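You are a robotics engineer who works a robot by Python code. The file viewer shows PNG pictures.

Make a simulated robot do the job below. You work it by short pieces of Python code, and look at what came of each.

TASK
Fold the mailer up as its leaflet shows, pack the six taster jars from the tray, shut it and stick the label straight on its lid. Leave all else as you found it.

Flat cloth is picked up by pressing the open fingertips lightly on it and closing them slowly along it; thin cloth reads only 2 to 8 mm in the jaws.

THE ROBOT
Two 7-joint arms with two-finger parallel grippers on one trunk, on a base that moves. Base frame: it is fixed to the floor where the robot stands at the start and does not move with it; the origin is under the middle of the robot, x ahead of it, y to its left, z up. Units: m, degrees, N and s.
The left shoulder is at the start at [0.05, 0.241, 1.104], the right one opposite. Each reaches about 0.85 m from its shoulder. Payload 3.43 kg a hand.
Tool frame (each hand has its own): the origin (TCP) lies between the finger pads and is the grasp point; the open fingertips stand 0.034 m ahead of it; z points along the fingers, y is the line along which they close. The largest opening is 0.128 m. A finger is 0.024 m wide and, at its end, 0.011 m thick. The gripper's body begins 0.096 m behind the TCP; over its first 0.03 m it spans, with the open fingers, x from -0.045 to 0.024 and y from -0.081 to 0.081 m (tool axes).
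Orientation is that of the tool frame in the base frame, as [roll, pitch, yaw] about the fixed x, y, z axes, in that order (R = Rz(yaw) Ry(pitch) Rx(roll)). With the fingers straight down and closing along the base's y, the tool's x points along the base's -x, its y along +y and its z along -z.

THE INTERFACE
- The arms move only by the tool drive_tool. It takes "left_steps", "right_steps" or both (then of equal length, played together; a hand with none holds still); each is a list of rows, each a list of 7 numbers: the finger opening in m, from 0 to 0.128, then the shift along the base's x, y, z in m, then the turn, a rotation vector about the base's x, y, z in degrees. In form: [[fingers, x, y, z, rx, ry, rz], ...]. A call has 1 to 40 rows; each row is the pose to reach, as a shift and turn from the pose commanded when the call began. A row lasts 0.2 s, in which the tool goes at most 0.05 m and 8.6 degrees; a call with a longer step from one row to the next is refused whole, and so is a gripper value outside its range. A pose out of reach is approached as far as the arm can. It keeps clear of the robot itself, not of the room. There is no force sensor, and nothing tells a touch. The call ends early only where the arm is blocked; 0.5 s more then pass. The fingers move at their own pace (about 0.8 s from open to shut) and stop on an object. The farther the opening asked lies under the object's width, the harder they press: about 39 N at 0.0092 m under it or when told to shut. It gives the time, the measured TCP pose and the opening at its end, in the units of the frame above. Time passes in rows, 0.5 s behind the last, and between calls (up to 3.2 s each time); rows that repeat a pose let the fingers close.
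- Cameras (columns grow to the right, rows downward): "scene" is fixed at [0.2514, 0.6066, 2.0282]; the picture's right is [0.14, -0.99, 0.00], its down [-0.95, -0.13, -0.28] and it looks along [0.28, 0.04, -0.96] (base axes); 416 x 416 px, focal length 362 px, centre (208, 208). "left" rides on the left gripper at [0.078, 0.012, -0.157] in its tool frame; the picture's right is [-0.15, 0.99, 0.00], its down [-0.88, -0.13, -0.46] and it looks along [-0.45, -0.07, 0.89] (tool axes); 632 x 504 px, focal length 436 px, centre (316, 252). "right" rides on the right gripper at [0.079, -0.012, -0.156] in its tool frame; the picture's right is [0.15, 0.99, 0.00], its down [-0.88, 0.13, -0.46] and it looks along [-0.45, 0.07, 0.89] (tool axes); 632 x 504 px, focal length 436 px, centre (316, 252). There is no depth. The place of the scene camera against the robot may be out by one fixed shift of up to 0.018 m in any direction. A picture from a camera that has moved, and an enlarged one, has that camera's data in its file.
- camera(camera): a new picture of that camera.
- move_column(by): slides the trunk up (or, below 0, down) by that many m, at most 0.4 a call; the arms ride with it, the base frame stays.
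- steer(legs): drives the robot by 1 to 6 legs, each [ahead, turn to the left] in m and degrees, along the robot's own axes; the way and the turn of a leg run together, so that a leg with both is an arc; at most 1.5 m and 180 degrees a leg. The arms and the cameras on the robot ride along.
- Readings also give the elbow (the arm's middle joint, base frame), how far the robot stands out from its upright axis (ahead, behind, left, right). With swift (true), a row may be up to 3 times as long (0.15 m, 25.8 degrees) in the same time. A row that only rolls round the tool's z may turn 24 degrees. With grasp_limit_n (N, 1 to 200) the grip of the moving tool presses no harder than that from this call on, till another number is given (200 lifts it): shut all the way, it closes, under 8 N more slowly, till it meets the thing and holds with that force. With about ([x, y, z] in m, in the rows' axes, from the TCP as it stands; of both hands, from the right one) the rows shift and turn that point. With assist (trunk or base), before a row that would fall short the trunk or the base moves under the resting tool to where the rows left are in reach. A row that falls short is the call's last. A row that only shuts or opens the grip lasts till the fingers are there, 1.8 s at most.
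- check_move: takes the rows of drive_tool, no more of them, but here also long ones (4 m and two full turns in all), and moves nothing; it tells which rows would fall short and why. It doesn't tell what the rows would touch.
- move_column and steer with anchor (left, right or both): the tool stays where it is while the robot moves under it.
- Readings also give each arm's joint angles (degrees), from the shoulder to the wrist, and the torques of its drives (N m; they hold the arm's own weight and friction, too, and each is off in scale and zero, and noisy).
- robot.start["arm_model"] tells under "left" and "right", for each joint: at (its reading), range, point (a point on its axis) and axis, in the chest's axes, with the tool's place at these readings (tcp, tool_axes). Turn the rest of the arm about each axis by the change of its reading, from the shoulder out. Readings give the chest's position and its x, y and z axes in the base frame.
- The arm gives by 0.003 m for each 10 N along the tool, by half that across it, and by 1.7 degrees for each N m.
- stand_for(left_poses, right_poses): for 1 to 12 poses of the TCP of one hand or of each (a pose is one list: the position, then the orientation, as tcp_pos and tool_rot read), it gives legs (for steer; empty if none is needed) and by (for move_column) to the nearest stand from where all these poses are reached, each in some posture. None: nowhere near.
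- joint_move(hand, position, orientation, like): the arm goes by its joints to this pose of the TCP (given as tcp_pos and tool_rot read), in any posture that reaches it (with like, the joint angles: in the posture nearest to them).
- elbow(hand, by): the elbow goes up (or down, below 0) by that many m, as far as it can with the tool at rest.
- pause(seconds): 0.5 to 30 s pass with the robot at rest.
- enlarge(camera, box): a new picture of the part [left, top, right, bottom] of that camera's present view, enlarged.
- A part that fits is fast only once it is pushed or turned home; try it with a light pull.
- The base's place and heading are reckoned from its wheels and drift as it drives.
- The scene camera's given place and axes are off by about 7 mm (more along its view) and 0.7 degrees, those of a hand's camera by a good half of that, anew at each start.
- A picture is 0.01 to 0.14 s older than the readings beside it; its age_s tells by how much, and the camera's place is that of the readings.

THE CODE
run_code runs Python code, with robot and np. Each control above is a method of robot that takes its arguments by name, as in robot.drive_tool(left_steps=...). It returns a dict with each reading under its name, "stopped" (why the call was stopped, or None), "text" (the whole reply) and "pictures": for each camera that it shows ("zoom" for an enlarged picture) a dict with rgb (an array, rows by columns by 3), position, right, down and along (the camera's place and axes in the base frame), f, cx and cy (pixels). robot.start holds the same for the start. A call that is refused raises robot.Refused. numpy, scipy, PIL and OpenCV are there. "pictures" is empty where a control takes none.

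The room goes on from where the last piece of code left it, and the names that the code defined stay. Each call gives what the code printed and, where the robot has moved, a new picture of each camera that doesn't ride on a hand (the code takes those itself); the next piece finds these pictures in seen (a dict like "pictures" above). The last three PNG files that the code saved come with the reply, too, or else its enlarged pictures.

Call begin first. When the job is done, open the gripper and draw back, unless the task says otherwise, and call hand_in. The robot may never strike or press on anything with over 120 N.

Request:
begin()

```text
The code runs in /workdir/runs/start0.
clock: 0.0
left_tcp_pos: [0.4191, 0.3584, 1.1101]
left_tool_rot: [-180.0, -0.1, -179.9]
left_opening: 0.128
left_joint angles: [-19.2, 133.7, 32.8, 90.7, 130.9, -94.9, 22.7]
left_joint torques: [11.49, 4.16, 3.73, -2.3, 0.06, -0.01, 0.04]
left_elbow: [0.1398, 0.4563, 1.3079]
right_tcp_pos: [0.3061, 0.0008, 1.1141]
right_tool_rot: [180.0, 0.0, -180.0]
right_opening: 0.1279
right_joint angles: [110.3, 8.3, -63.5, 98.4, -63.5, 114.1, -79.4]
right_joint torques: [11.8, 1.87, 4.13, -2.15, 0.02, -0.12, -0.06]
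right_elbow: [0.3389, -0.271, 1.2203]
trunk travel left (down, up): [-0.275, 0.126]
robot x, y, heading: [0.0006, 0.0016, -0.2]
stands out: [0.465, 0.28, 0.531, 0.327]
chest position: [-0.0002, 0.0006, 1.1037]
chest axes: [[1.0, 0.0, 0.0], [0.0, 1.0, 0.0], [0.0, 0.0, 1.0]]
at 0 s; pictures: scene
```

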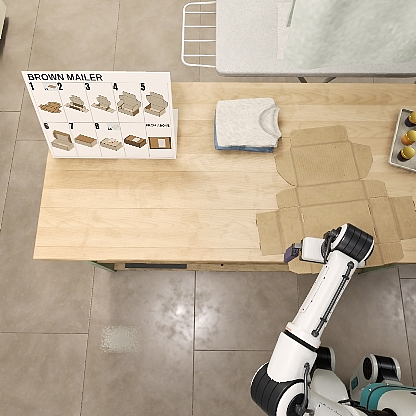

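```python
from PIL import Image
import json
print({k:(v if k not in('pictures',) else None) for k,v in robot.start.items()})
r=robot.enlarge(camera='scene',box=[15,60,185,170])
Image.fromarray(r['pictures']['zoom']['rgb']).save('z1.png')
print(r['text'])
for c in ['left','right']:
    r=robot.camera(camera=c); Image.fromarray(r['pictures'][c]['rgb']).save(c+'.png')
    print({k:v for k,v in r['pictures'][c].items() if k!='rgb'})
```

```text
{'stopped': None, 'text': 'clock: 0.0\nleft_tcp_pos: [0.4191, 0.3584, 1.1101]\nleft_tool_rot: [-180.0, -0.1, -179.9]\nleft_opening: 0.128\nleft_joint angles: [-19.2, 133.7, 32.8, 90.7, 130.9, -94.9, 22.7]\nleft_joint torques: [11.49, 4.16, 3.73, -2.3, 0.06, -0.01, 0.04]\nleft_elbow: [0.1398, 0.4563, 1.3079]\nright_tcp_pos: [0.3061, 0.0008, 1.1141]\nright_tool_rot: [180.0, 0.0, -180.0]\nright_opening: 0.1279\nright_joint angles: [110.3, 8.3, -63.5, 98.4, -63.5, 114.1, -79.4]\nright_joint torques: [11.8, 1.87, 4.13, -2.15, 0.02, -0.12, -0.06]\nright_elbow: [0.3389, -0.271, 1.2203]\ntrunk travel left (down, up): [-0.275, 0.126]\nrobot x, y, heading: [0.0006, 0.0016, -0.2]\nstands out: [0.465, 0.28, 0.531, 0.327]\nchest position: [-0.0002, 0.0006, 1.1037]\nchest axes: [[1.0, 0.0, 0.0], [0.0, 1.0, 0.0], [0.0, 0.0, 1.0]]', 'clock': 0.0, 'left_tcp_pos': [0.4191, 0.3584, 1.1101], 'left_tool_rot': [-180.0, -0.1, -179.9], 'left_opening': 0.128, 'left_joint angles': [-19.2, 133.7, 32.8, 90.7, 130.9, -94.9, 22.7], 'left_joint torques': [11.49, 4.16, 3.73, -2.3, 0.06, -0.01, 0.04], 'left_elbow': [0.1398, 0.4563, 1.3079], 'right_tcp_pos': [0.3061, 0.0008, 1.1141], 'right_tool_rot': [180.0, 0.0, -180.0], 'right_opening': 0.1279, 'right_joint angles': [110.3, 8.3, -63.5, 98.4, -63.5, 114.1, -79.4], 'right_joint torques': [11.8, 1.87, 4.13, -2.15, 0.02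, -0.12, -0.06], 'right_elbow': [0.3389, -0.271, 1.2203], 'trunk travel left (down, up)': [-0.275, 0.126], 'robot x, y, heading': [0.0006, 0.0016, -0.2], 'stands out': [0.465, 0.28, 0.531, 0.327], 'chest position': [-0.0002, 0.0006, 1.1037], 'chest axes': [[1.0, 0.0, 0.0], [0.0, 1.0, 0.0], [0.0, 0.0, 1.0]], 'pictures': None, 'arm_model': {'left': {'at': [-19.25, 133.69, 32.83, 90.68, 130.95, -94.86, 22.67], 'range': [[-66.0, 170.0], [-23.0, 147.0], [-147.0, 147.0], [2.0, 144.0], [-164.0, 164.0], [-115.0, 115.0], [-172.0, 172.0]], 'point': [[0.05, 0.1768, 0.0], [0.05, 0.2412, 0.0], [0.0712, 0.3084, 0.0606], [0.139, 0.4578, 0.204], [0.2321, 0.4354, 0.2253], [0.4197, 0.3573, 0.2427], [0.4198, 0.3573, 0.1877]], 'axis': [[0.0, -1.0, 0.0], [0.9441, 0.0, -0.3296], [-0.2277, -0.7231, -0.6521], [0.3116, 0.5804, -0.7524], [-0.9198, 0.3831, -0.0854], [-0.3844, -0.9231, -0.0003], [-0.0007, 0.0, 1.0]], 'slides': [False, False, False, False, False, False, False], 'tcp': [0.4199, 0.3573, 0.0067], 'tool_axes': [[-1.0, -0.0011, -0.0007], [-0.0011, 1.0, 0.0], [0.0007, 0.0, -1.0]]}, 'right': {'at': [110.27, 8.32, -63.5, 98.44, -63.5, 114.08, -79.36], 'range': [[-66.0, 170.0], [-23.0, 147.0], [-147.0, 147.0], [2.0, 144.0], [-164.0, 164.0], [-115.0, 115.0], [-172.0, 172.0]], 'point': [[0.05, -0.1767, 0.0], [0.05, -0.2411, 0.0], [0.1363, -0.2546, 0.0319], [0.3371, -0.2683, 0.1155], [0.3391, -0.1825, 0.1628], [0.3047, 0.0006, 0.2461], [0.3047, 0.0006, 0.1911]], 'axis': [[0.0, -1.0, 0.0], [0.3464, 0.0, -0.9381], [0.9282, -0.1448, 0.3427], [-0.3706, -0.4415, 0.8172], [-0.1689, 0.8972, 0.4081], [-0.9827, -0.1851, 0.0003], [-0.0003, 0.0, -1.0]], 'slides': [False, False, False, False, False, False, False], 'tcp': [0.3046, 0.0006, 0.0101], 'tool_axes': [[-1.0, -0.0004, 0.0003], [-0.0004, 1.0, 0.0],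 [-0.0003, 0.0, -1.0]]}}}
2.45 times; it has an f, cx and cy of its own
{'position': array([0.3423, 0.3682, 1.266 ]), 'right': array([0.1436, 0.9896, 0.001 ]), 'down': array([ 0.8803, -0.1283,  0.4568]), 'along': array([ 0.4522, -0.0647, -0.8895]), 'f': 435.7, 'cx': 316.0, 'cy': 252.0, 'age_s': 0.037}
{'position': array([ 0.2256, -0.011 ,  1.2702]), 'right': array([-0.1464,  0.9893,  0.001 ]), 'down': array([0.8812, 0.13  , 0.4545]), 'along': array([ 0.4494,  0.0675, -0.8908]), 'f': 435.7, 'cx': 316.0, 'cy': 252.0, 'age_s': 0.019}
at 0 s; pictures: z1.png, left.png, right.png
```

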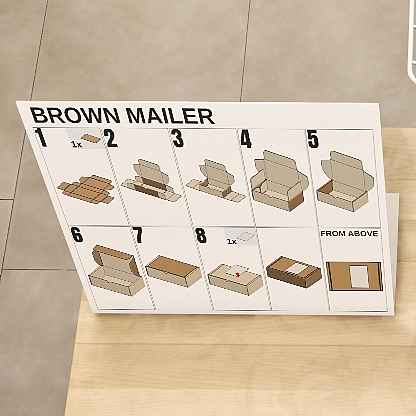

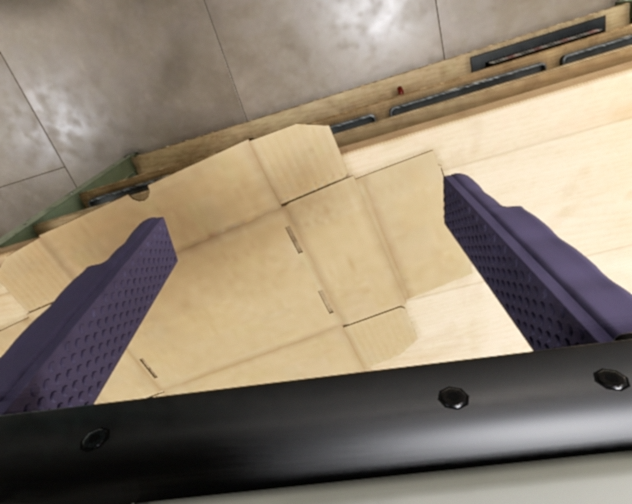

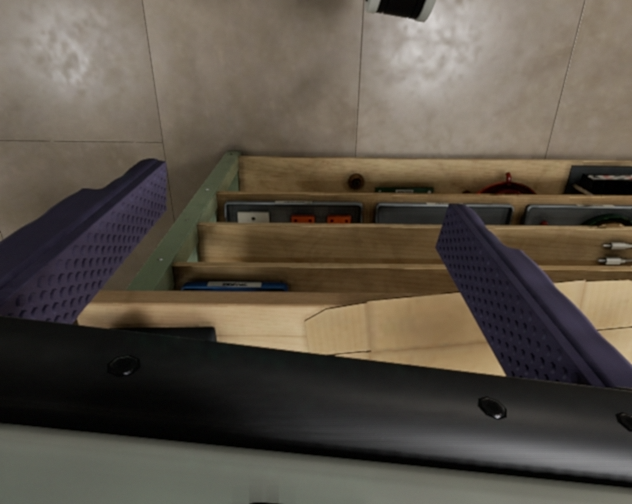

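```python
def zoom(cam,box,name=None,scale=2):
    r=robot.enlarge(camera=cam,box=box)
    p=r['pictures']['zoom']
    im=Image.fromarray(p['rgb'])
    if scale!=1: im=im.resize((im.width*scale,im.height*scale),Image.LANCZOS)
    if name: im.save(name)
    return p
zoom('scene',[25,75,95,145],'z1.png')
zoom('scene',[85,75,155,145],'z2.png')
zoom('scene',[115,90,185,160],'z3.png')
```

```text
at 0 s; pictures: z1.png, z2.png, z3.png
```

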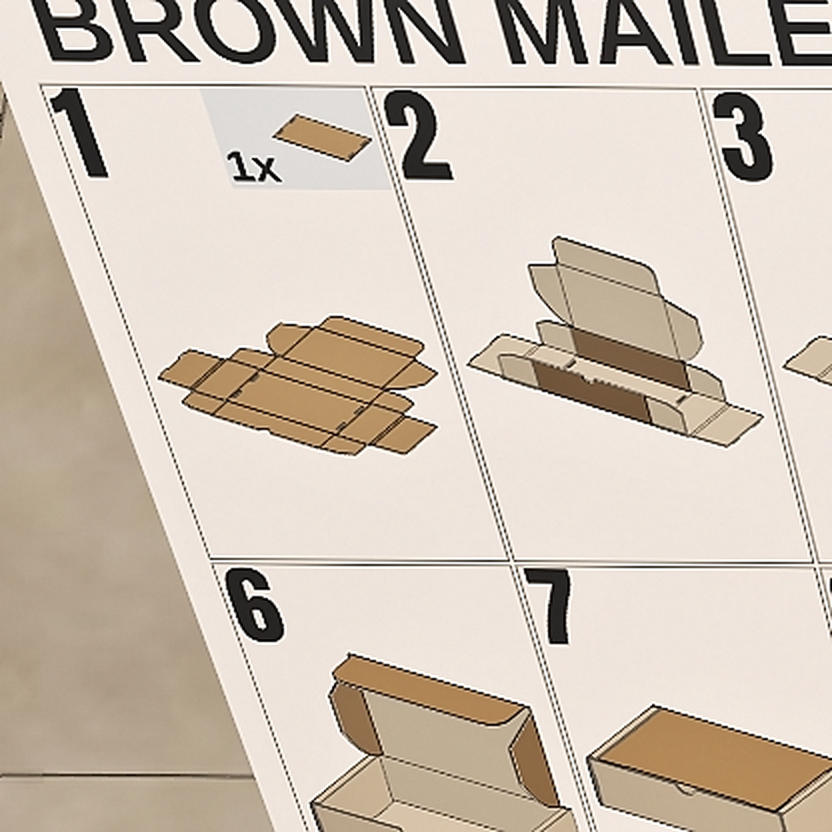

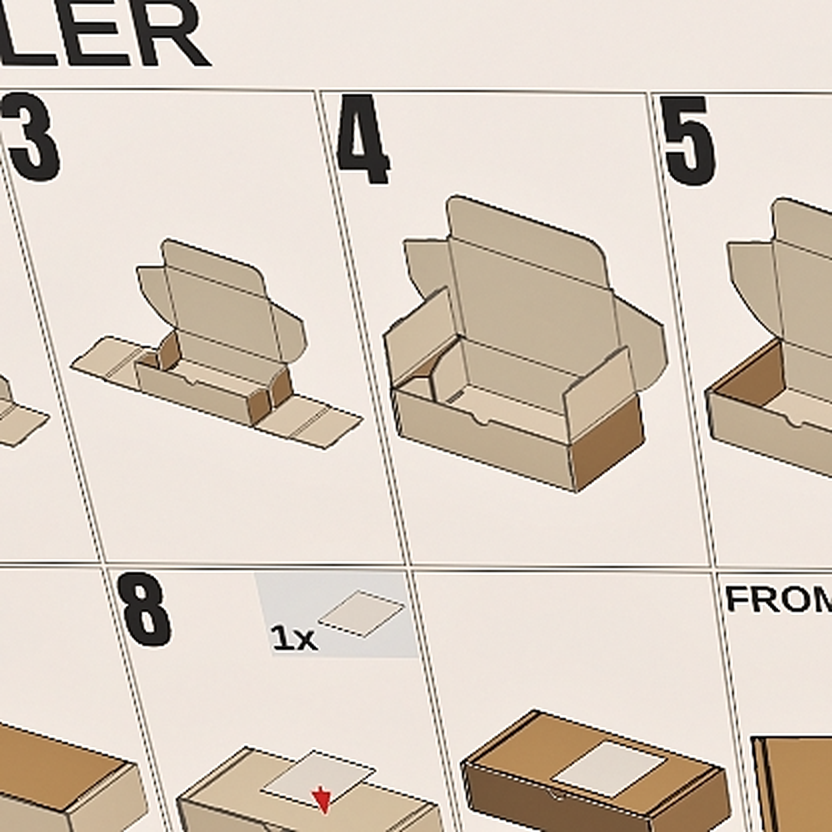

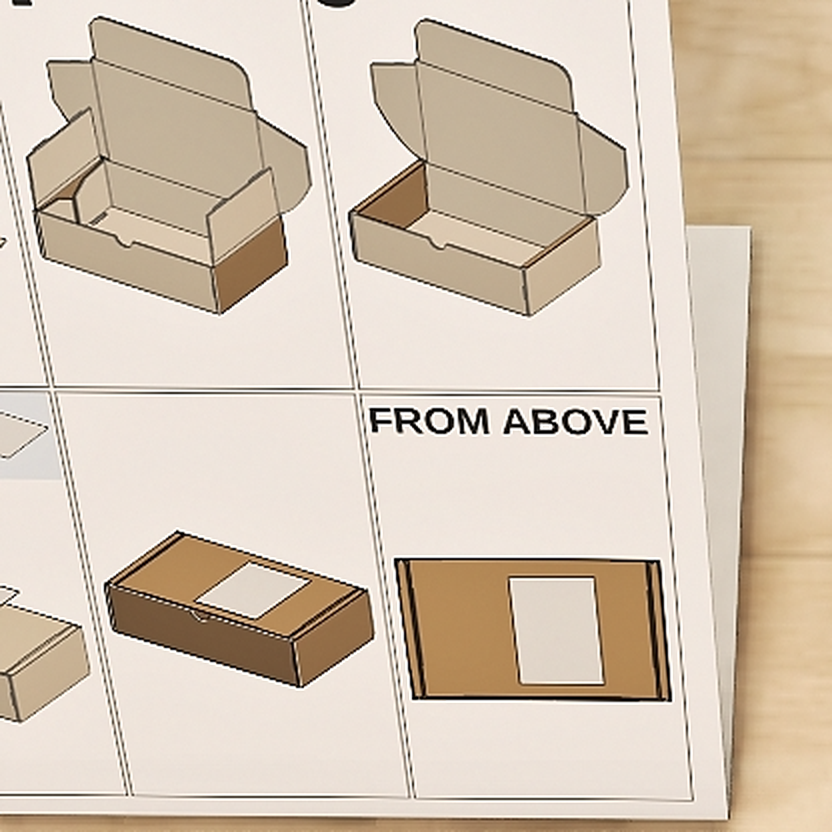

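```python
zoom('scene',[40,105,110,175],'z1.png')
zoom('scene',[246,105,416,275],'z2.png')
zoom('scene',[346,100,416,170],'z3.png')
```

```text
at 0 s; pictures: z1.png, z2.png, z3.png
```

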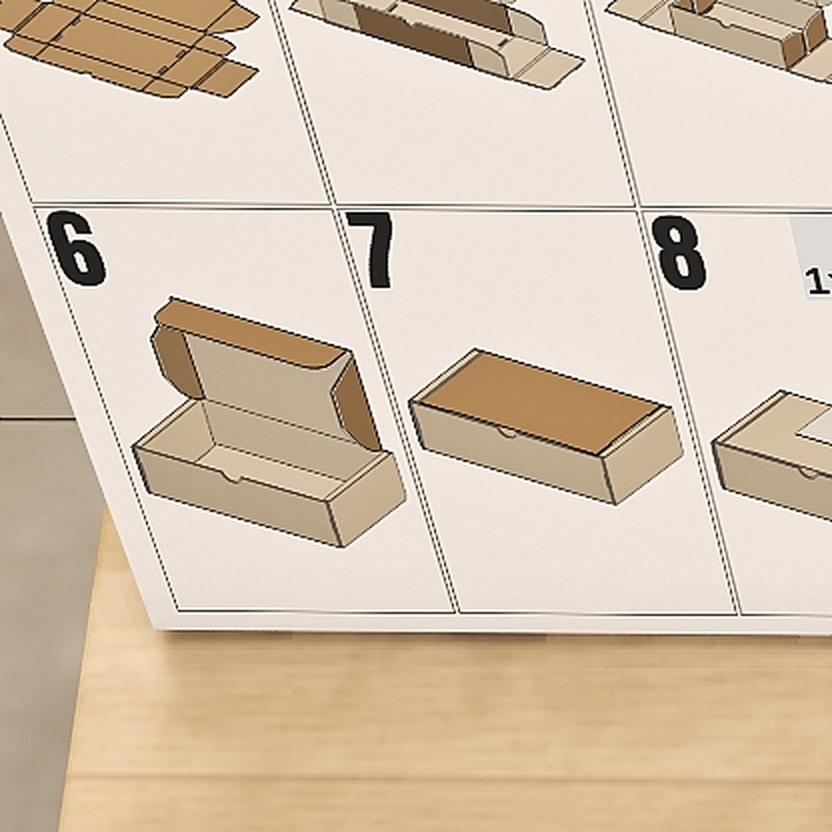

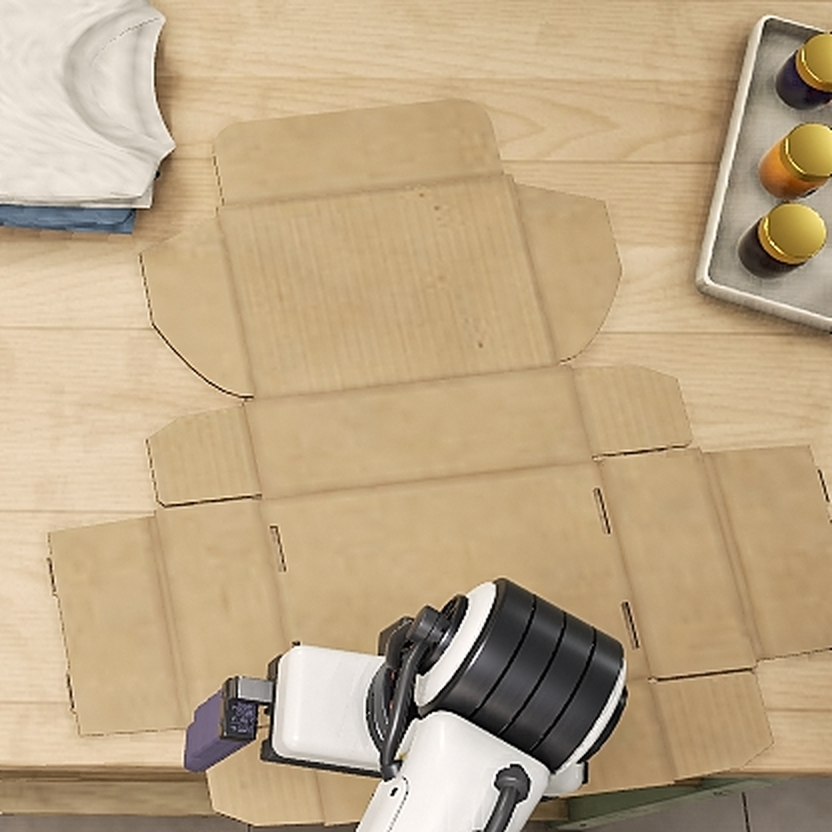

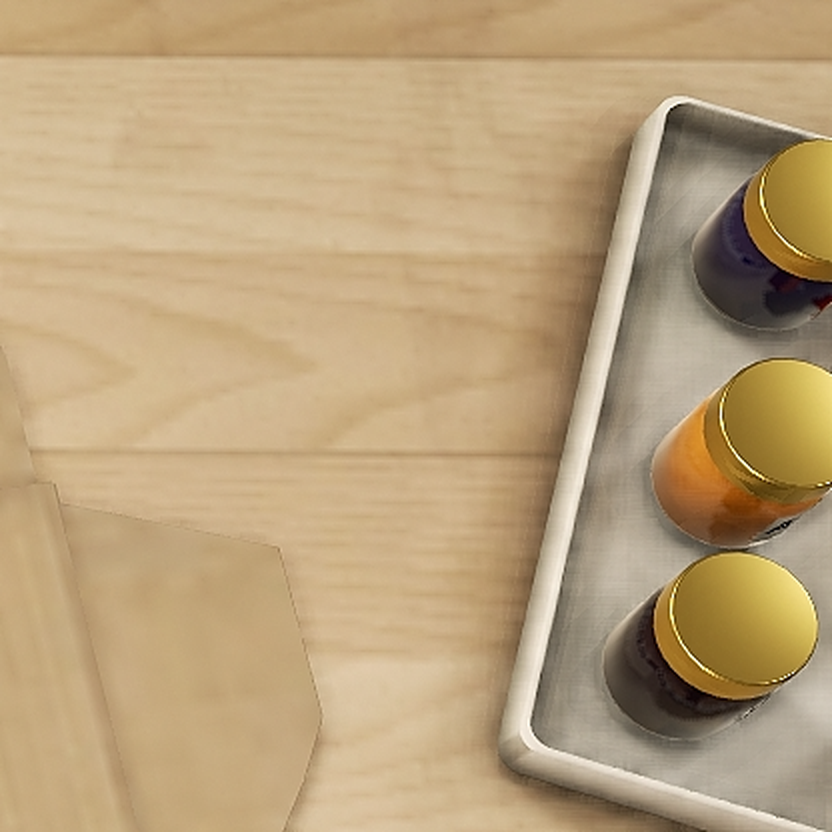

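```python
from scipy.spatial.transform import Rotation as Rot, Slerp
import cv2
np.set_printoptions(precision=4,suppress=True,linewidth=160)
def ray(p,u,v):
    d=np.array(p['along'])+np.array(p['right'])*(u-p['cx'])/p['f']+np.array(p['down'])*(v-p['cy'])/p['f']
    return np.array(p['position']),d/np.linalg.norm(d)
def onz(p,u,v,z):
    o,d=ray(p,u,v); return o+d*(z-o[2])/d[2]
def proj(p,X):
    X=np.atleast_2d(X)-np.array(p['position'])
    M=np.linalg.inv(np.array([p['right'],p['down'],p['along']]).T)
    c=X@M.T
    return np.squeeze(np.stack([p['cx']+p['f']*c[:,0]/c[:,2],p['cy']+p['f']*c[:,1]/c[:,2]],1))
def tri(*obs):
    A=np.zeros((3,3));b=np.zeros(3);rs=[]
    for p,u,v in obs:
        o,d=ray(p,u,v);M=np.eye(3)-np.outer(d,d);A+=M;b+=M@o;rs.append((o,M))
    X=np.linalg.solve(A,b)
    return X,[round(float(np.linalg.norm(M@(X-o))),4) for o,M in rs]
def cam(c,name=None):
    p=robot.camera(camera=c)['pictures'][c]
    if name: Image.fromarray(p['rgb']).save(name)
    return p
pL0=cam('left'); pS0=zoom('scene',[246,105,416,275])
print({k:v for k,v in pS0.items() if k!='rgb'})
# back-left corner of base, left wall far corner
print(tri((pL0,344,326),(pS0,261/2,495/2)))
print(tri((pL0,471,273),(pS0,49/2,533/2)))
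print(tri((pL0,433,151),(pS0,79/2,735/2)))
print(tri((pL0,405,305),(pS0,158/2,507/2)))
```

```text
{'position': array([0.2514, 0.6066, 2.0282]), 'right': array([ 0.1377, -0.9905,  0.    ]), 'down': array([-0.9509, -0.1322, -0.2799]), 'along': array([ 0.2773,  0.0385, -0.96  ]), 'f': 886.7, 'cx': -93.0, 'cy': 252.0, 'age_s': 0.065}
(array([0.6283, 0.3568, 0.8867]), [0.0009, 0.0009])
(array([0.5849, 0.4935, 0.8801]), [0.0003, 0.0003])
(array([0.4541, 0.4594, 0.8739]), [0.0012, 0.0012])
(array([0.6111, 0.4237, 0.8855]), [0.0002, 0.0002])
at 0 s; pictures: 012_zoom.png
```

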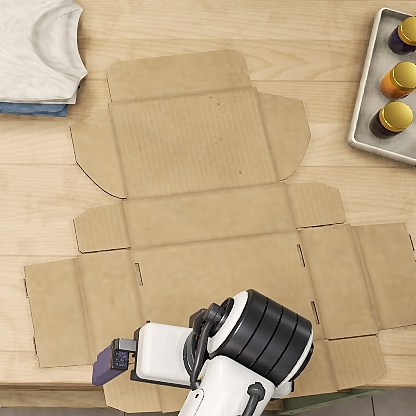

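```python
ST={}
LAST={}
def sync(r,hands=('left','right'),op=True):
    for h in hands:
        o=ST[h][2] if (h in ST and not op) else min(0.128,r[h+'_opening'])
        ST[h]=[np.array(r[h+'_tcp_pos']),Rot.from_euler('xyz',r[h+'_tool_rot'],degrees=True),o]
sync(robot.start)
def show(r):
    for h in('left','right'):
        if h+'_tcp_pos' in r:
            e=np.array(r[h+'_tcp_pos'])-ST[h][0]
            er=(Rot.from_euler('xyz',r[h+'_tool_rot'],degrees=True)*ST[h][1].inv()).as_rotvec(degrees=True)
            print(h,r[h+'_tcp_pos'],r[h+'_tool_rot'],'op',r[h+'_opening'],'err mm',np.round(e*1000,1),'deg',np.round(er,1),'q',r[h+'_joint angles'])
    if r.get('stopped'): print('STOPPED',r['stopped'])
def Rzy(z,y):
    z=np.array(z,float);z/=np.linalg.norm(z);y=np.array(y,float);y=y-z*(y@z);y/=np.linalg.norm(y)
    return Rot.from_matrix(np.array([np.cross(y,z),y,z]).T)
def Rzx(z,x):
    z=np.array(z,float);z/=np.linalg.norm(z);x=np.array(x,float);x=x-z*(x@z);x/=np.linalg.norm(x)
    return Rot.from_matrix(np.array([x,np.cross(z,x),z]).T)
def down(yaw): return Rot.from_euler('z',yaw,degrees=True)*Rot.from_euler('xyz',[180,0,180],degrees=True)
def nsteps(a,b,v,w):
    return max(1,int(np.ceil(max(np.linalg.norm(b[0]-a[0])/v,np.degrees((b[1]*a[1].inv()).magnitude())/w)-1e-9)))
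def fill(prev,wp):
    if wp is None: return list(prev)
    wp=list(wp)+[None]*(3-len(wp))
    return [np.array(wp[0],float) if wp[0] is not None else prev[0], wp[1] if wp[1] is not None else prev[1], wp[2] if wp[2] is not None else prev[2]]
def plan(L=None,R=None,v=0.04,w=8.0,hold=0):
    W={h:x for h,x in(('left',L),('right',R)) if x is not None}
    n=max(len(x) for x in W.values())
    cur={h:list(ST[h]) for h in W}; out={h:[] for h in W}
    for i in range(n):
        nx={h:fill(cur[h],W[h][i] if i<len(W[h]) else None) for h in W}
        k=max(nsteps(cur[h],nx[h],v,w) for h in W)
        for h in W:
            rv=(nx[h][1]*cur[h][1].inv()).as_rotvec()
            for j in range(1,k+1):
                t=j/k
                out[h].append([cur[h][0]*(1-t)+nx[h][0]*t,Rot.from_rotvec(rv*t)*cur[h][1],cur[h][2]*(1-t)+nx[h][2]*t])
        cur=nx
    for h in W: out[h]+= [out[h][-1]]*hold
    return out
def torows(h,seq):
    return [[float(np.clip(s[2],0,0.128))]+[float(x) for x in s[0]-ST[h][0]]+[float(x) for x in (s[1]*ST[h][1].inv()).as_rotvec(degrees=True)] for s in seq]
def go(L=None,R=None,v=0.04,w=8.0,hold=0,quiet=False,**kw):
    out=plan(L,R,v,w,hold); n=len(next(iter(out.values())))
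    i=0
    while i<n:
        m=min(40,n-i)
        # keep the turn of one call under 170 deg
        for h in out:
            for j in range(m):
                if np.degrees((out[h][i+j][1]*ST[h][1].inv()).magnitude())>165: m=j;break
        r=robot.drive_tool(**{h+'_steps':torows(h,out[h][i:i+m]) for h in out},**kw)
        LAST['r']=r
        for h in out: ST[h]=list(out[h][i+m-1])
        if r['stopped']:
            show(r); print(r['text'][:600]); sync(r,tuple(out),op=False); return r
        i+=m
    if not quiet: show(r)
    return r
def chk(L=None,R=None):
    out=plan(L,R,10,170)
    r=robot.check_move(**{h+'_steps':torows(h,out[h]) for h in out})
    print(r['text']); return r
def rd():
    r=robot.pause(seconds=0.5); LAST['r']=r; return r
r=chk(R=[([0.45,-0.12,1.2],down(0))],L=[([0.45,0.40,1.2],down(0))])
```

```text
every row is in reach
at 0 s; pictures: scene
```

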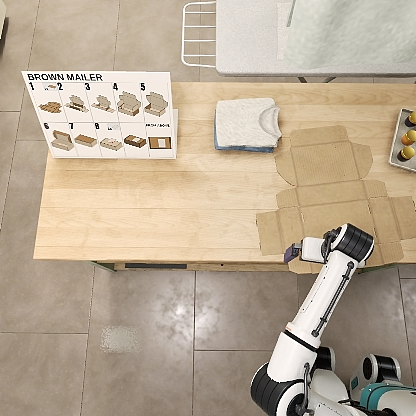

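```python
r=go(R=[([0.55,-0.12,1.2],down(0))],L=[([0.55,0.45,1.2],down(0))])
pR1=cam('right','right.png'); pL1=cam('left','left.png')
```

```text
left [0.5226, 0.4286, 1.1795] [179.8, 0.2, -179.9] op 0.128 err mm [-27.4 -21.4 -20.5] deg [ 0.2 -0.2  0.1] q [-46.7, 147.0, 56.8, 34.8, 115.9, -114.8, -3.1]
right [0.5179, -0.1065, 1.1898] [179.7, -0.1, -179.9] op 0.1279 err mm [-32.1  13.5 -10.2] deg [0.3 0.1 0.1] q [128.3, 6.6, -100.7, 41.3, -59.2, 114.4, -142.2]
at 2 s; pictures: scene, right.png, left.png
```

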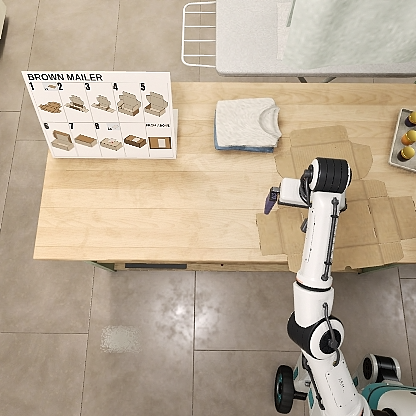

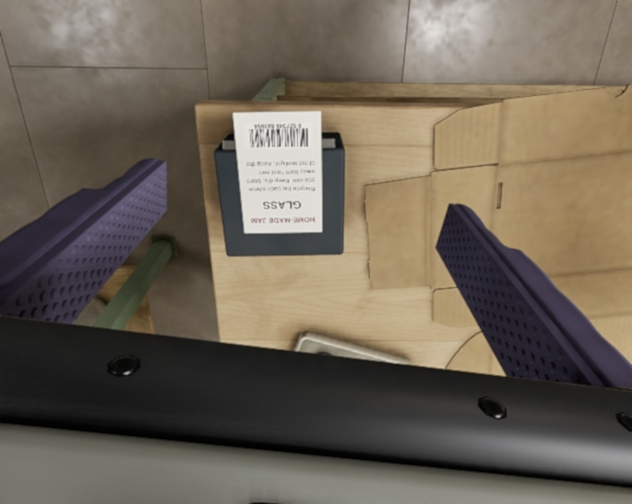

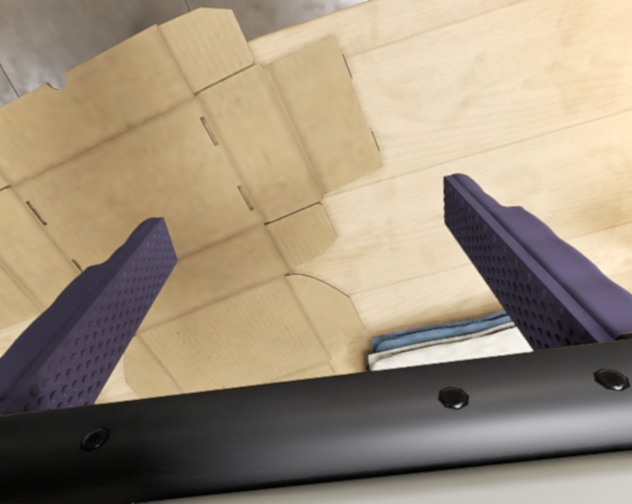

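```python
print(r['text'])
zoom('right',[200,90,380,270],'z1.png',1)
```

```text
clock: 2.0
left_tcp_pos: [0.5226, 0.4286, 1.1795]
left_tool_rot: [179.8, 0.2, -179.9]
left_opening: 0.128
left_joint angles: [-46.7, 147.0, 56.8, 34.8, 115.9, -114.8, -3.1]
left_joint torques: [17.33, 2.75, 2.27, -1.23, -0.02, 0.06, 0.06]
left_elbow: [0.2535, 0.3966, 1.2808]
left hand out of reach, approached as far as the arm can: row 7 (row 7: joint 2, 6 at its end (1 is at the shoulder); short by 0.02 m and 0.0 degrees)
right_tcp_pos: [0.5179, -0.1065, 1.1898]
right_tool_rot: [179.7, -0.1, -179.9]
right_opening: 0.1279
right_joint angles: [128.3, 6.6, -100.7, 41.3, -59.2, 114.4, -142.2]
right_joint torques: [15.19, 1.94, 2.66, -2.27, -0.08, -0.1, -0.03]
right_elbow: [0.298, -0.2567, 1.2903]
left joints allow a turn about the tool's z of: [170.0, -170.0]
right joints allow a turn about the tool's z of: [320.0, -30.0]
trunk travel left (down, up): [-0.275, 0.126]
robot x, y, heading: [0.0006, 0.0016, -0.2]
stands out: [0.567, 0.28, 0.51, 0.325]
chest position: [-0.0003, 0.0005, 1.1035]
chest axes: [[1.0, 0.0, 0.0001], [0.0, 1.0, 0.0001], [-0.0001, -0.0001, 1.0]]
at 2 s; pictures: z1.png
```

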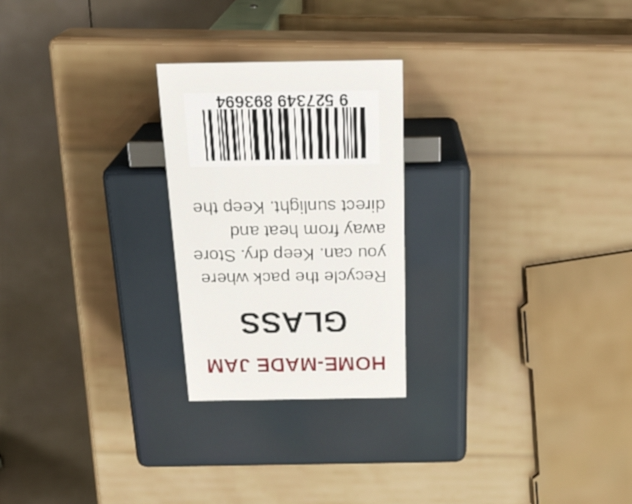

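```python
sync(r,op=False)
_go=go
def go(*a,**k):
    r=_go(*a,**k)
    if 'out of reach' in r['text']:
        print([l for l in r['text'].split('\n') if 'reach' in l]); sync(r,op=False)
    return r
def rect(p,z,x0,x1,y0,y1,res=0.001,O=(0,0),yaw=0,grid=0.05,name=None):
    # picture: up = +x, left = +y (in frame O,yaw)
    xs=np.arange(x1,x0,-res);ys=np.arange(y1,y0,-res)
    X,Y=np.meshgrid(xs,ys,indexing='ij')
    c,s=np.cos(np.radians(yaw)),np.sin(np.radians(yaw))
    P=np.stack([O[0]+c*X-s*Y,O[1]+s*X+c*Y,np.full_like(X,z)],-1).reshape(-1,3)
    uv=proj(p,P).reshape(X.shape+(2,)).astype(np.float32)-0.5
    im=cv2.remap(p['rgb'],uv[...,0],uv[...,1],cv2.INTER_CUBIC)
    if grid:
        ov=im.copy()
        for gx in np.arange(np.ceil(x0/grid)*grid,x1,grid):
            i=int(round((x1-gx)/res));cv2.line(ov,(0,i),(im.shape[1],i),(255,0,0),1)
        for gy in np.arange(np.ceil(y0/grid)*grid,y1,grid):
            j=int(round((y1-gy)/res));cv2.line(ov,(j,0),(j,im.shape[0]),(255,0,0),1)
        im=cv2.addWeighted(im,0.75,ov,0.25,0)
        for gx in np.arange(np.ceil(x0/grid)*grid,x1,grid):
            i=int(round((x1-gx)/res));cv2.putText(im,'%.2f'%gx,(2,i-2),0,0.35,(0,0,255),1)
        for gy in np.arange(np.ceil(y0/grid)*grid,y1,grid):
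            j=int(round((y1-gy)/res));cv2.putText(im,'%.2f'%gy,(j+2,10),0,0.35,(0,0,255),1)
    if name: Image.fromarray(im).save(name)
    return im
print(tri((pL0,344,326),(pL1,265,225)))
print(tri((pL0,471,273),(pL1,383,167)))
print(tri((pL0,433,151),(pL1,334,36)))
print(tri((pL0,283,204),(pL1,195,93)))
rect(pL1,0.88,0.3,1.0,-0.2,0.6,name='a.png')
rect(pR1,0.88,0.3,1.0,-0.4,0.4,name='b.png')
rect(pS0,0.88,0.3,1.1,-0.2,0.6,name='c.png');
```

```text
(array([0.6298, 0.356 , 0.8854]), [0.0017, 0.0017])
(array([0.5846, 0.4922, 0.8817]), [0.0007, 0.0007])
(array([0.4528, 0.4565, 0.8836]), [0.0005, 0.0005])
(array([0.4818, 0.3166, 0.8869]), [0.0011, 0.0011])
at 2 s; pictures: a.png, b.png, c.png
```

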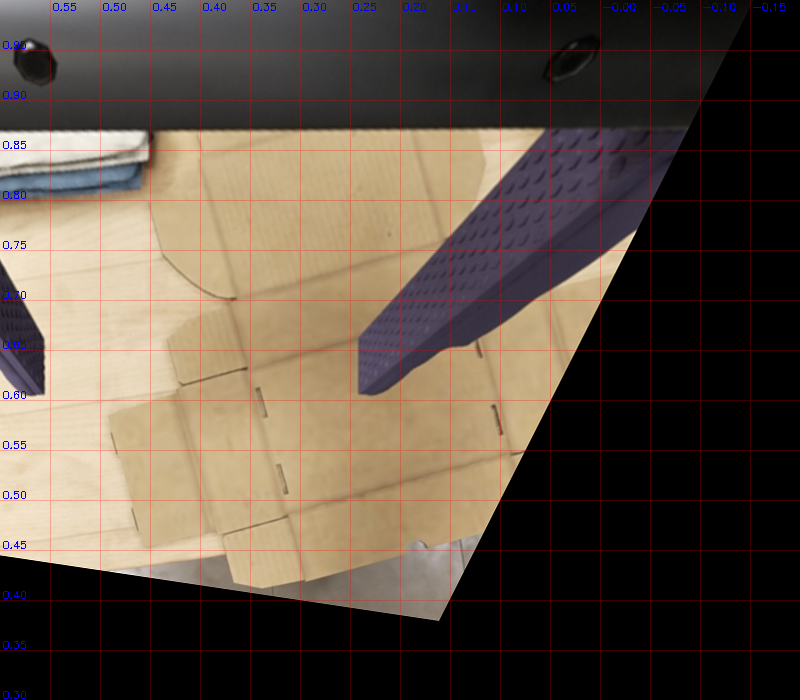

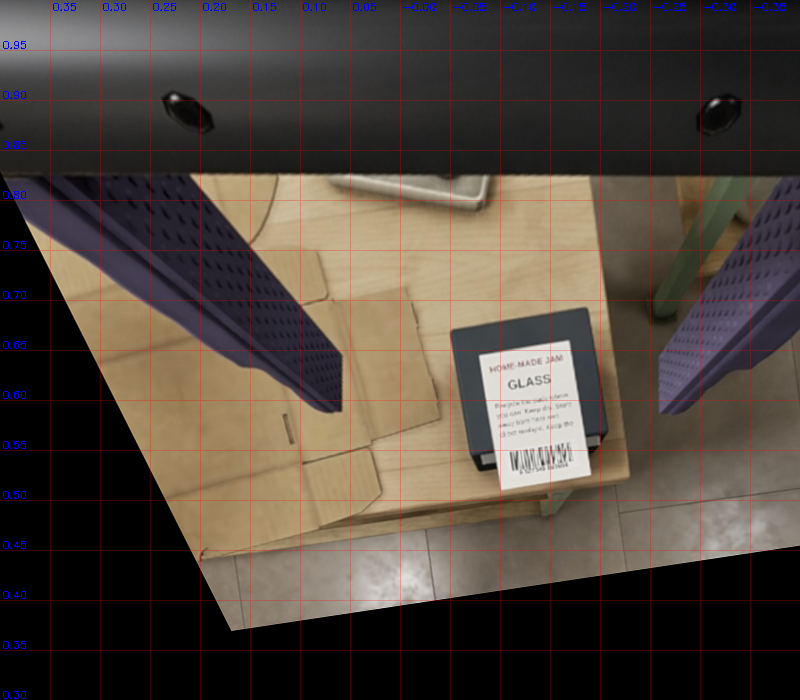

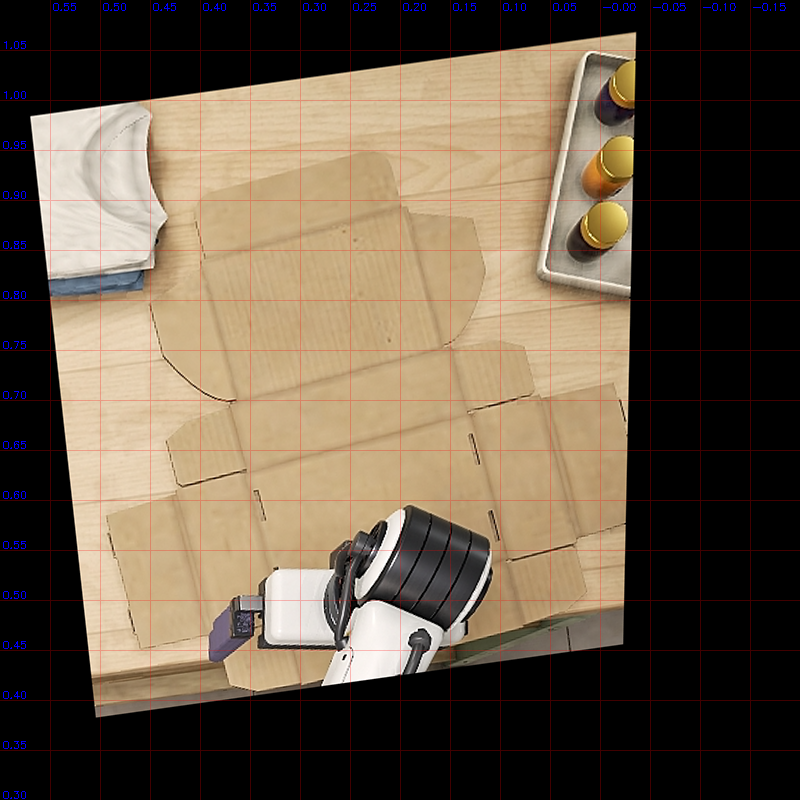

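```python
r=robot.move_column(by=0.11); sync(r,op=False); show(r)
def tilt(yaw,t):  # fingers lean forward by t deg, heading yaw
    return Rot.from_euler('z',yaw,degrees=True)*Rot.from_euler('y',-t,degrees=True)*down(0)
r=go(R=[([0.6,-0.10,1.2],tilt(0,25))],L=[([0.3,0.35,1.2],tilt(0,-10))])
pR2=cam('right','right.png'); pL2=cam('left','left.png'); print(r['text'])
```

```text
left [0.5224, 0.4294, 1.289] [179.8, 0.1, -179.9] op 0.128 err mm [0. 0. 0.] deg [0. 0. 0.] q [-47.1, 146.7, 58.4, 35.0, 114.6, -115.2, -2.8]
right [0.518, -0.1054, 1.2989] [180.0, -0.1, 180.0] op 0.1279 err mm [0. 0. 0.] deg [0. 0. 0.] q [128.6, 6.9, -101.3, 42.2, -58.7, 114.0, -141.8]
left [0.2984, 0.3504, 1.2036] [180.0, -9.6, 179.8] op 0.128 err mm [-1.6  0.4  3.6] deg [-0.  -0.4 -0.2] q [-7.4, 119.4, 33.6, 111.1, 132.3, -107.7, 36.3]
right [0.6004, -0.101, 1.1981] [179.9, 25.1, 179.8] op 0.1279 err mm [ 0.4 -1.  -1.9] deg [ 0.1 -0.1 -0.2] q [123.9, 19.0, -106.6, 74.1, -77.9, 79.2, -127.1]
clock: 5.9
left_tcp_pos: [0.2984, 0.3504, 1.2036]
left_tool_rot: [180.0, -9.6, 179.8]
left_opening: 0.128
left_joint angles: [-7.4, 119.4, 33.6, 111.1, 132.3, -107.7, 36.3]
left_joint torques: [7.61, 5.19, 3.65, -2.22, 0.27, -0.18, -0.01]
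left_elbow: [0.088, 0.5059, 1.3728]
right_tcp_pos: [0.6004, -0.101, 1.1981]
right_tool_rot: [179.9, 25.1, 179.8]
right_opening: 0.1279
right_joint angles: [123.9, 19.0, -106.6, 74.1, -77.9, 79.2, -127.1]
right_joint torques: [15.41, 1.06, 4.21, -3.02, -0.43, -0.29, -0.09]
right_elbow: [0.2989, -0.3238, 1.3786]
left joints allow a turn about the tool's z of: [210.0, -150.0]
right joints allow a turn about the tool's z of: [310.0, -40.0]
trunk travel left (down, up): [-0.385, 0.016]
robot x, y, heading: [0.0006, 0.0016, -0.2]
stands out: [0.625, 0.28, 0.579, 0.395]
chest position: [-0.0007, -0.0003, 1.2151]
chest axes: [[1.0, 0.0, 0.0], [0.0, 1.0, -0.0001], [0.0, 0.0001, 1.0]]
at 6 s; pictures: scene, right.png, left.png
```

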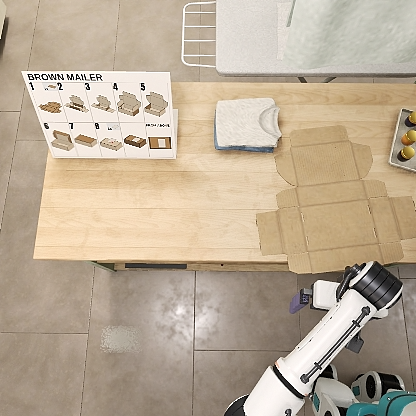

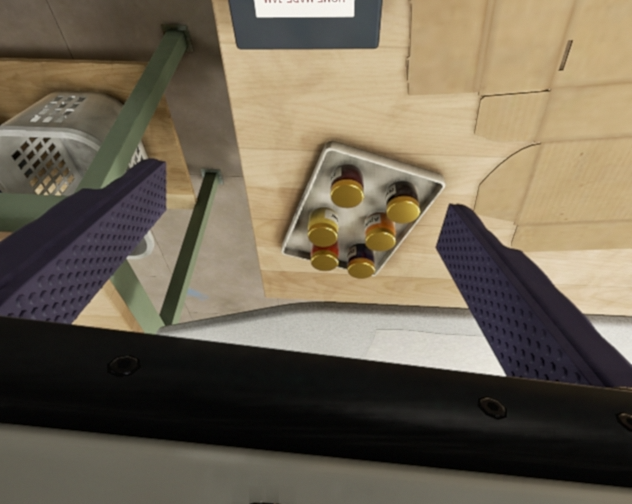

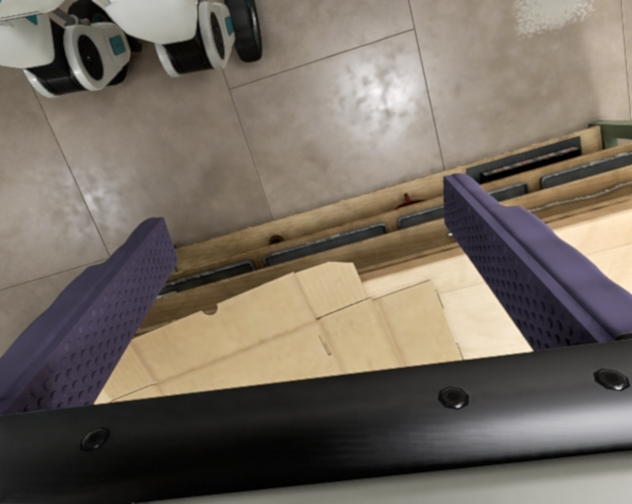

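```python
pS1=zoom('scene',[246,115,416,285])
rect(pS1,0.883,-0.2,0.4,-0.32,0.32,res=0.0007,O=(0.588,0.222),yaw=14.5,name='a.png')
print(tri((pL2,262,50),(seen['scene'],283,380)))
print(onz(pL2,250,62,0.12), onz(pL2,170,77,0.3),onz(pL2,170,77,0.5),onz(pL2,60,97,0.3))
zoom('right',[270,130,450,290],'z1.png',1)
zoom('scene',[300,330,416,416],'z2.png',1);
```

```text
(array([0.0262, 0.2063, 0.0904]), [0.0329, 0.0329])
[0.0873 0.1785 0.12  ] [0.1139 0.0161 0.3   ] [0.139  0.0808 0.5   ] [ 0.1175 -0.252   0.3   ]
at 6 s; pictures: a.png, z1.png, z2.png
```

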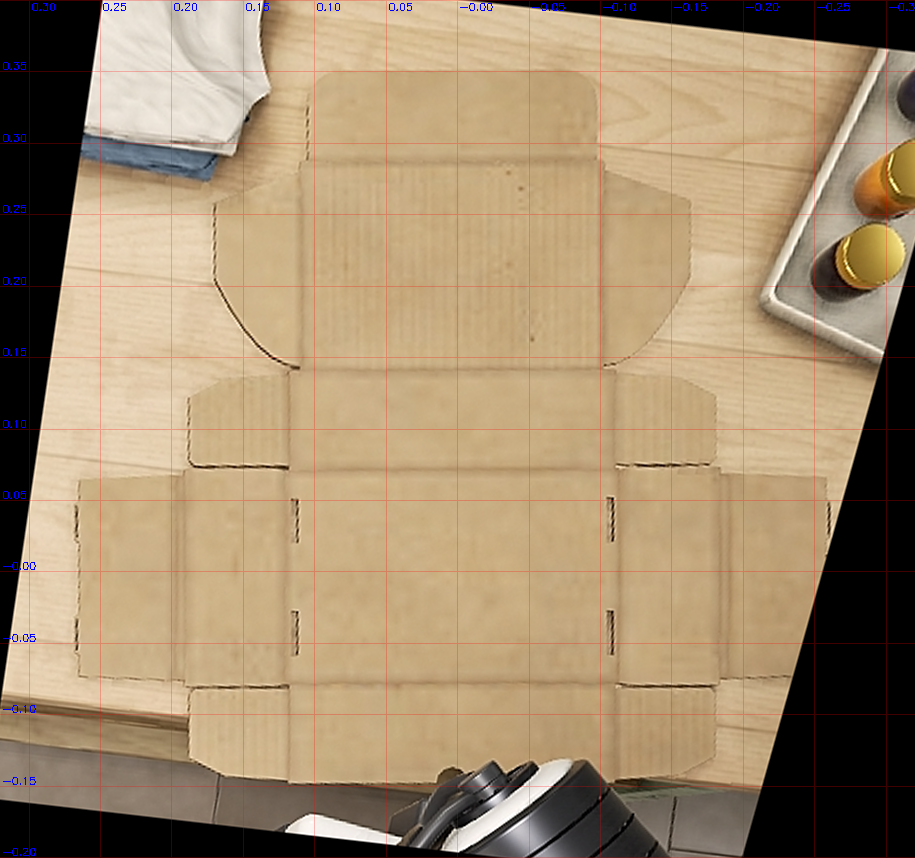

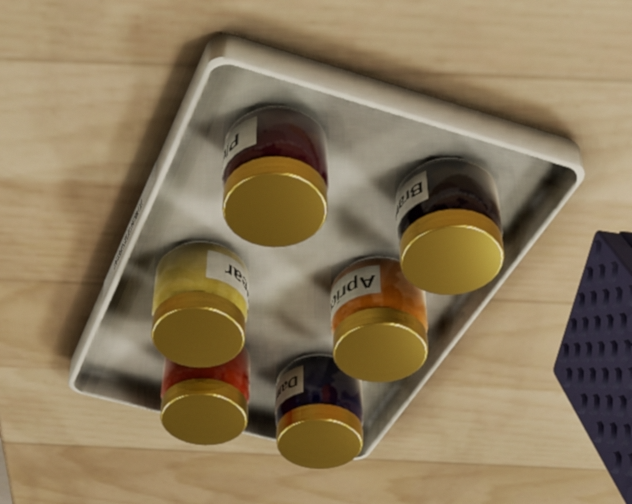

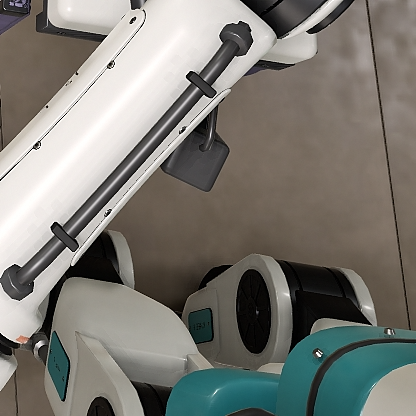

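```python
r=go(R=[([0.40,-0.25,1.2],tilt(0,10))],L=[([0.40,0.28,1.2],tilt(0,10))])
r=robot.steer(legs=[[0,39.5],[0.165,0],[0,-25]]); sync(r,op=False); print(r['text'])
pR3=cam('right','right.png'); pL3=cam('left','left.png')
```

```text
left [0.3977, 0.2779, 1.2007] [-179.9, 10.1, 179.9] op 0.128 err mm [-2.3 -2.1  0.7] deg [-0.1 -0.1 -0.1] q [-15.6, 130.9, 40.1, 110.9, 126.4, -83.5, 41.7]
right [0.4003, -0.2503, 1.2023] [179.6, 10.3, -179.9] op 0.1279 err mm [ 0.3 -0.3  2.3] deg [ 0.4 -0.3  0.2] q [138.7, 54.8, -106.2, 111.0, -64.0, 96.8, -125.3]
clock: 12.5
left_tcp_pos: [0.4359, 0.4799, 1.2009]
left_tool_rot: [-179.7, 10.3, -164.9]
left_opening: 0.128
left_joint angles: [-15.4, 130.7, 40.0, 111.0, 126.3, -83.5, 41.7]
left_joint torques: [10.35, 3.21, 3.54, -2.53, -0.12, 0.13, 0.0]
left_elbow: [0.1201, 0.5869, 1.4132]
right_tcp_pos: [0.5777, -0.0304, 1.2015]
right_tool_rot: [180.0, 10.2, -164.8]
right_opening: 0.1279
right_joint angles: [138.6, 54.5, -106.0, 110.9, -64.1, 97.0, -125.1]
right_joint torques: [9.77, -3.8, 3.69, -3.33, -0.22, -0.13, -0.06]
right_elbow: [0.429, -0.3109, 1.3571]
trunk travel left (down, up): [-0.384, 0.017]
robot x, y, heading: [0.1251, 0.1061, 15.5]
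stands out: [0.426, 0.28, 0.543, 0.549]
chest position: [0.1266, 0.1042, 1.2124]
chest axes: [[0.9647, 0.2634, 0.0], [-0.2634, 0.9647, -0.0005], [-0.0001, 0.0005, 1.0]]
at 12 s; pictures: scene, right.png, left.png
```

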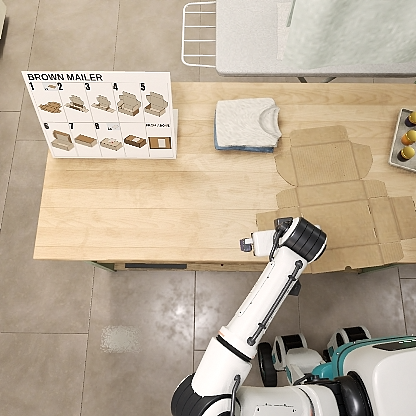

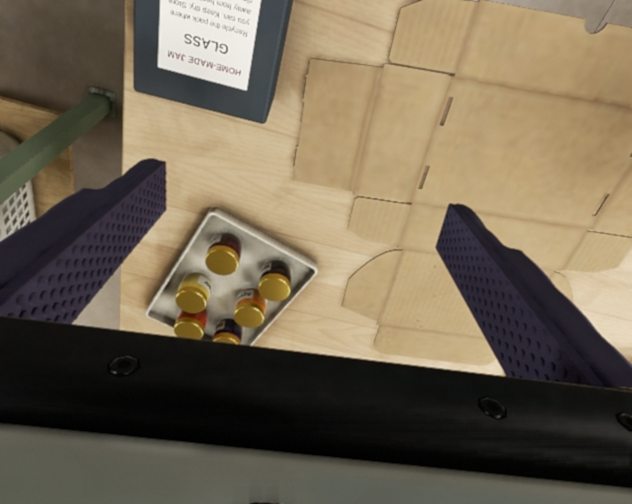

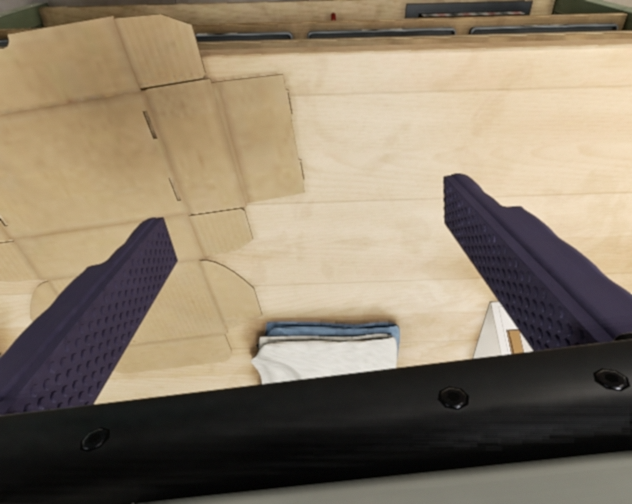

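```python
BX={'o':np.array([0.584,0.2245,0.883]),'yaw':14.5}
def RB(): return Rot.from_euler('z',BX['yaw'],degrees=True)
def P(x,y=None,z=None):
    v=np.array(x if y is None else [x,y,z],float); return BX['o']+RB().apply(v)
def toB(X): return RB().inv().apply(np.array(X)-BX['o'])
def T(yaw,t,roll=0):  # box frame: fingers lean by t toward heading yaw; roll about tool z
    return RB()*tilt(yaw,t)*Rot.from_euler('z',roll,degrees=True)
def rectB(p,z=0,x0=-0.2,x1=0.4,y0=-0.32,y1=0.32,res=0.0007,name=None,grid=0.05):
    return rect(p,BX['o'][2]+z,x0,x1,y0,y1,res,BX['o'][:2],BX['yaw'],grid,name)
CAL={'left':[],'right':[]}
def snap(h,name=None):
    r=robot.camera(camera=h); p=r['pictures'][h]
    rr=r if h+'_tcp_pos' in r else LAST['r']
    p['tcp']=np.array(rr[h+'_tcp_pos']);p['rot']=Rot.from_euler('xyz',rr[h+'_tool_rot'],degrees=True)
    if name: Image.fromarray(p['rgb']).save(name)
    return p
posesL=[(P(-0.02,0.14,0.14),T(0,0)),(P(0.0,0.16,0.12),T(-45,10)),(P(0,0.17,0.10),T(-90,20)),(P(0,0.27,0.08),T(-90,40))]
chk(L=posesL)
posesR=[(P(-0.02,-0.14,0.16),T(0,0)),(P(0.0,-0.16,0.14),T(45,10)),(P(0,-0.17,0.12),T(90,20)),(P(0,-0.22,0.12),T(90,35))]
chk(R=posesR)
print(robot.camera(camera='left').keys())
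```

```text
left hand would fall short: row 1 (row 1: joint 1, 2 at its end (1 is at the shoulder); short by 0.007 m and 0.0 degrees; another posture of the arm reaches the last pose; with assist the robot looks for a place from which the rows are in reach)
right hand would fall short: row 3, 4 (row 3: joint 7 at its end (1 is at the shoulder); short by 0.018 m and 38.0 degrees; another posture of the arm reaches the last pose; with assist the robot looks for a place from which the rows are in reach)
dict_keys(['stopped', 'text', 'taken', 'pictures'])
at 12 s; pictures: scene
```

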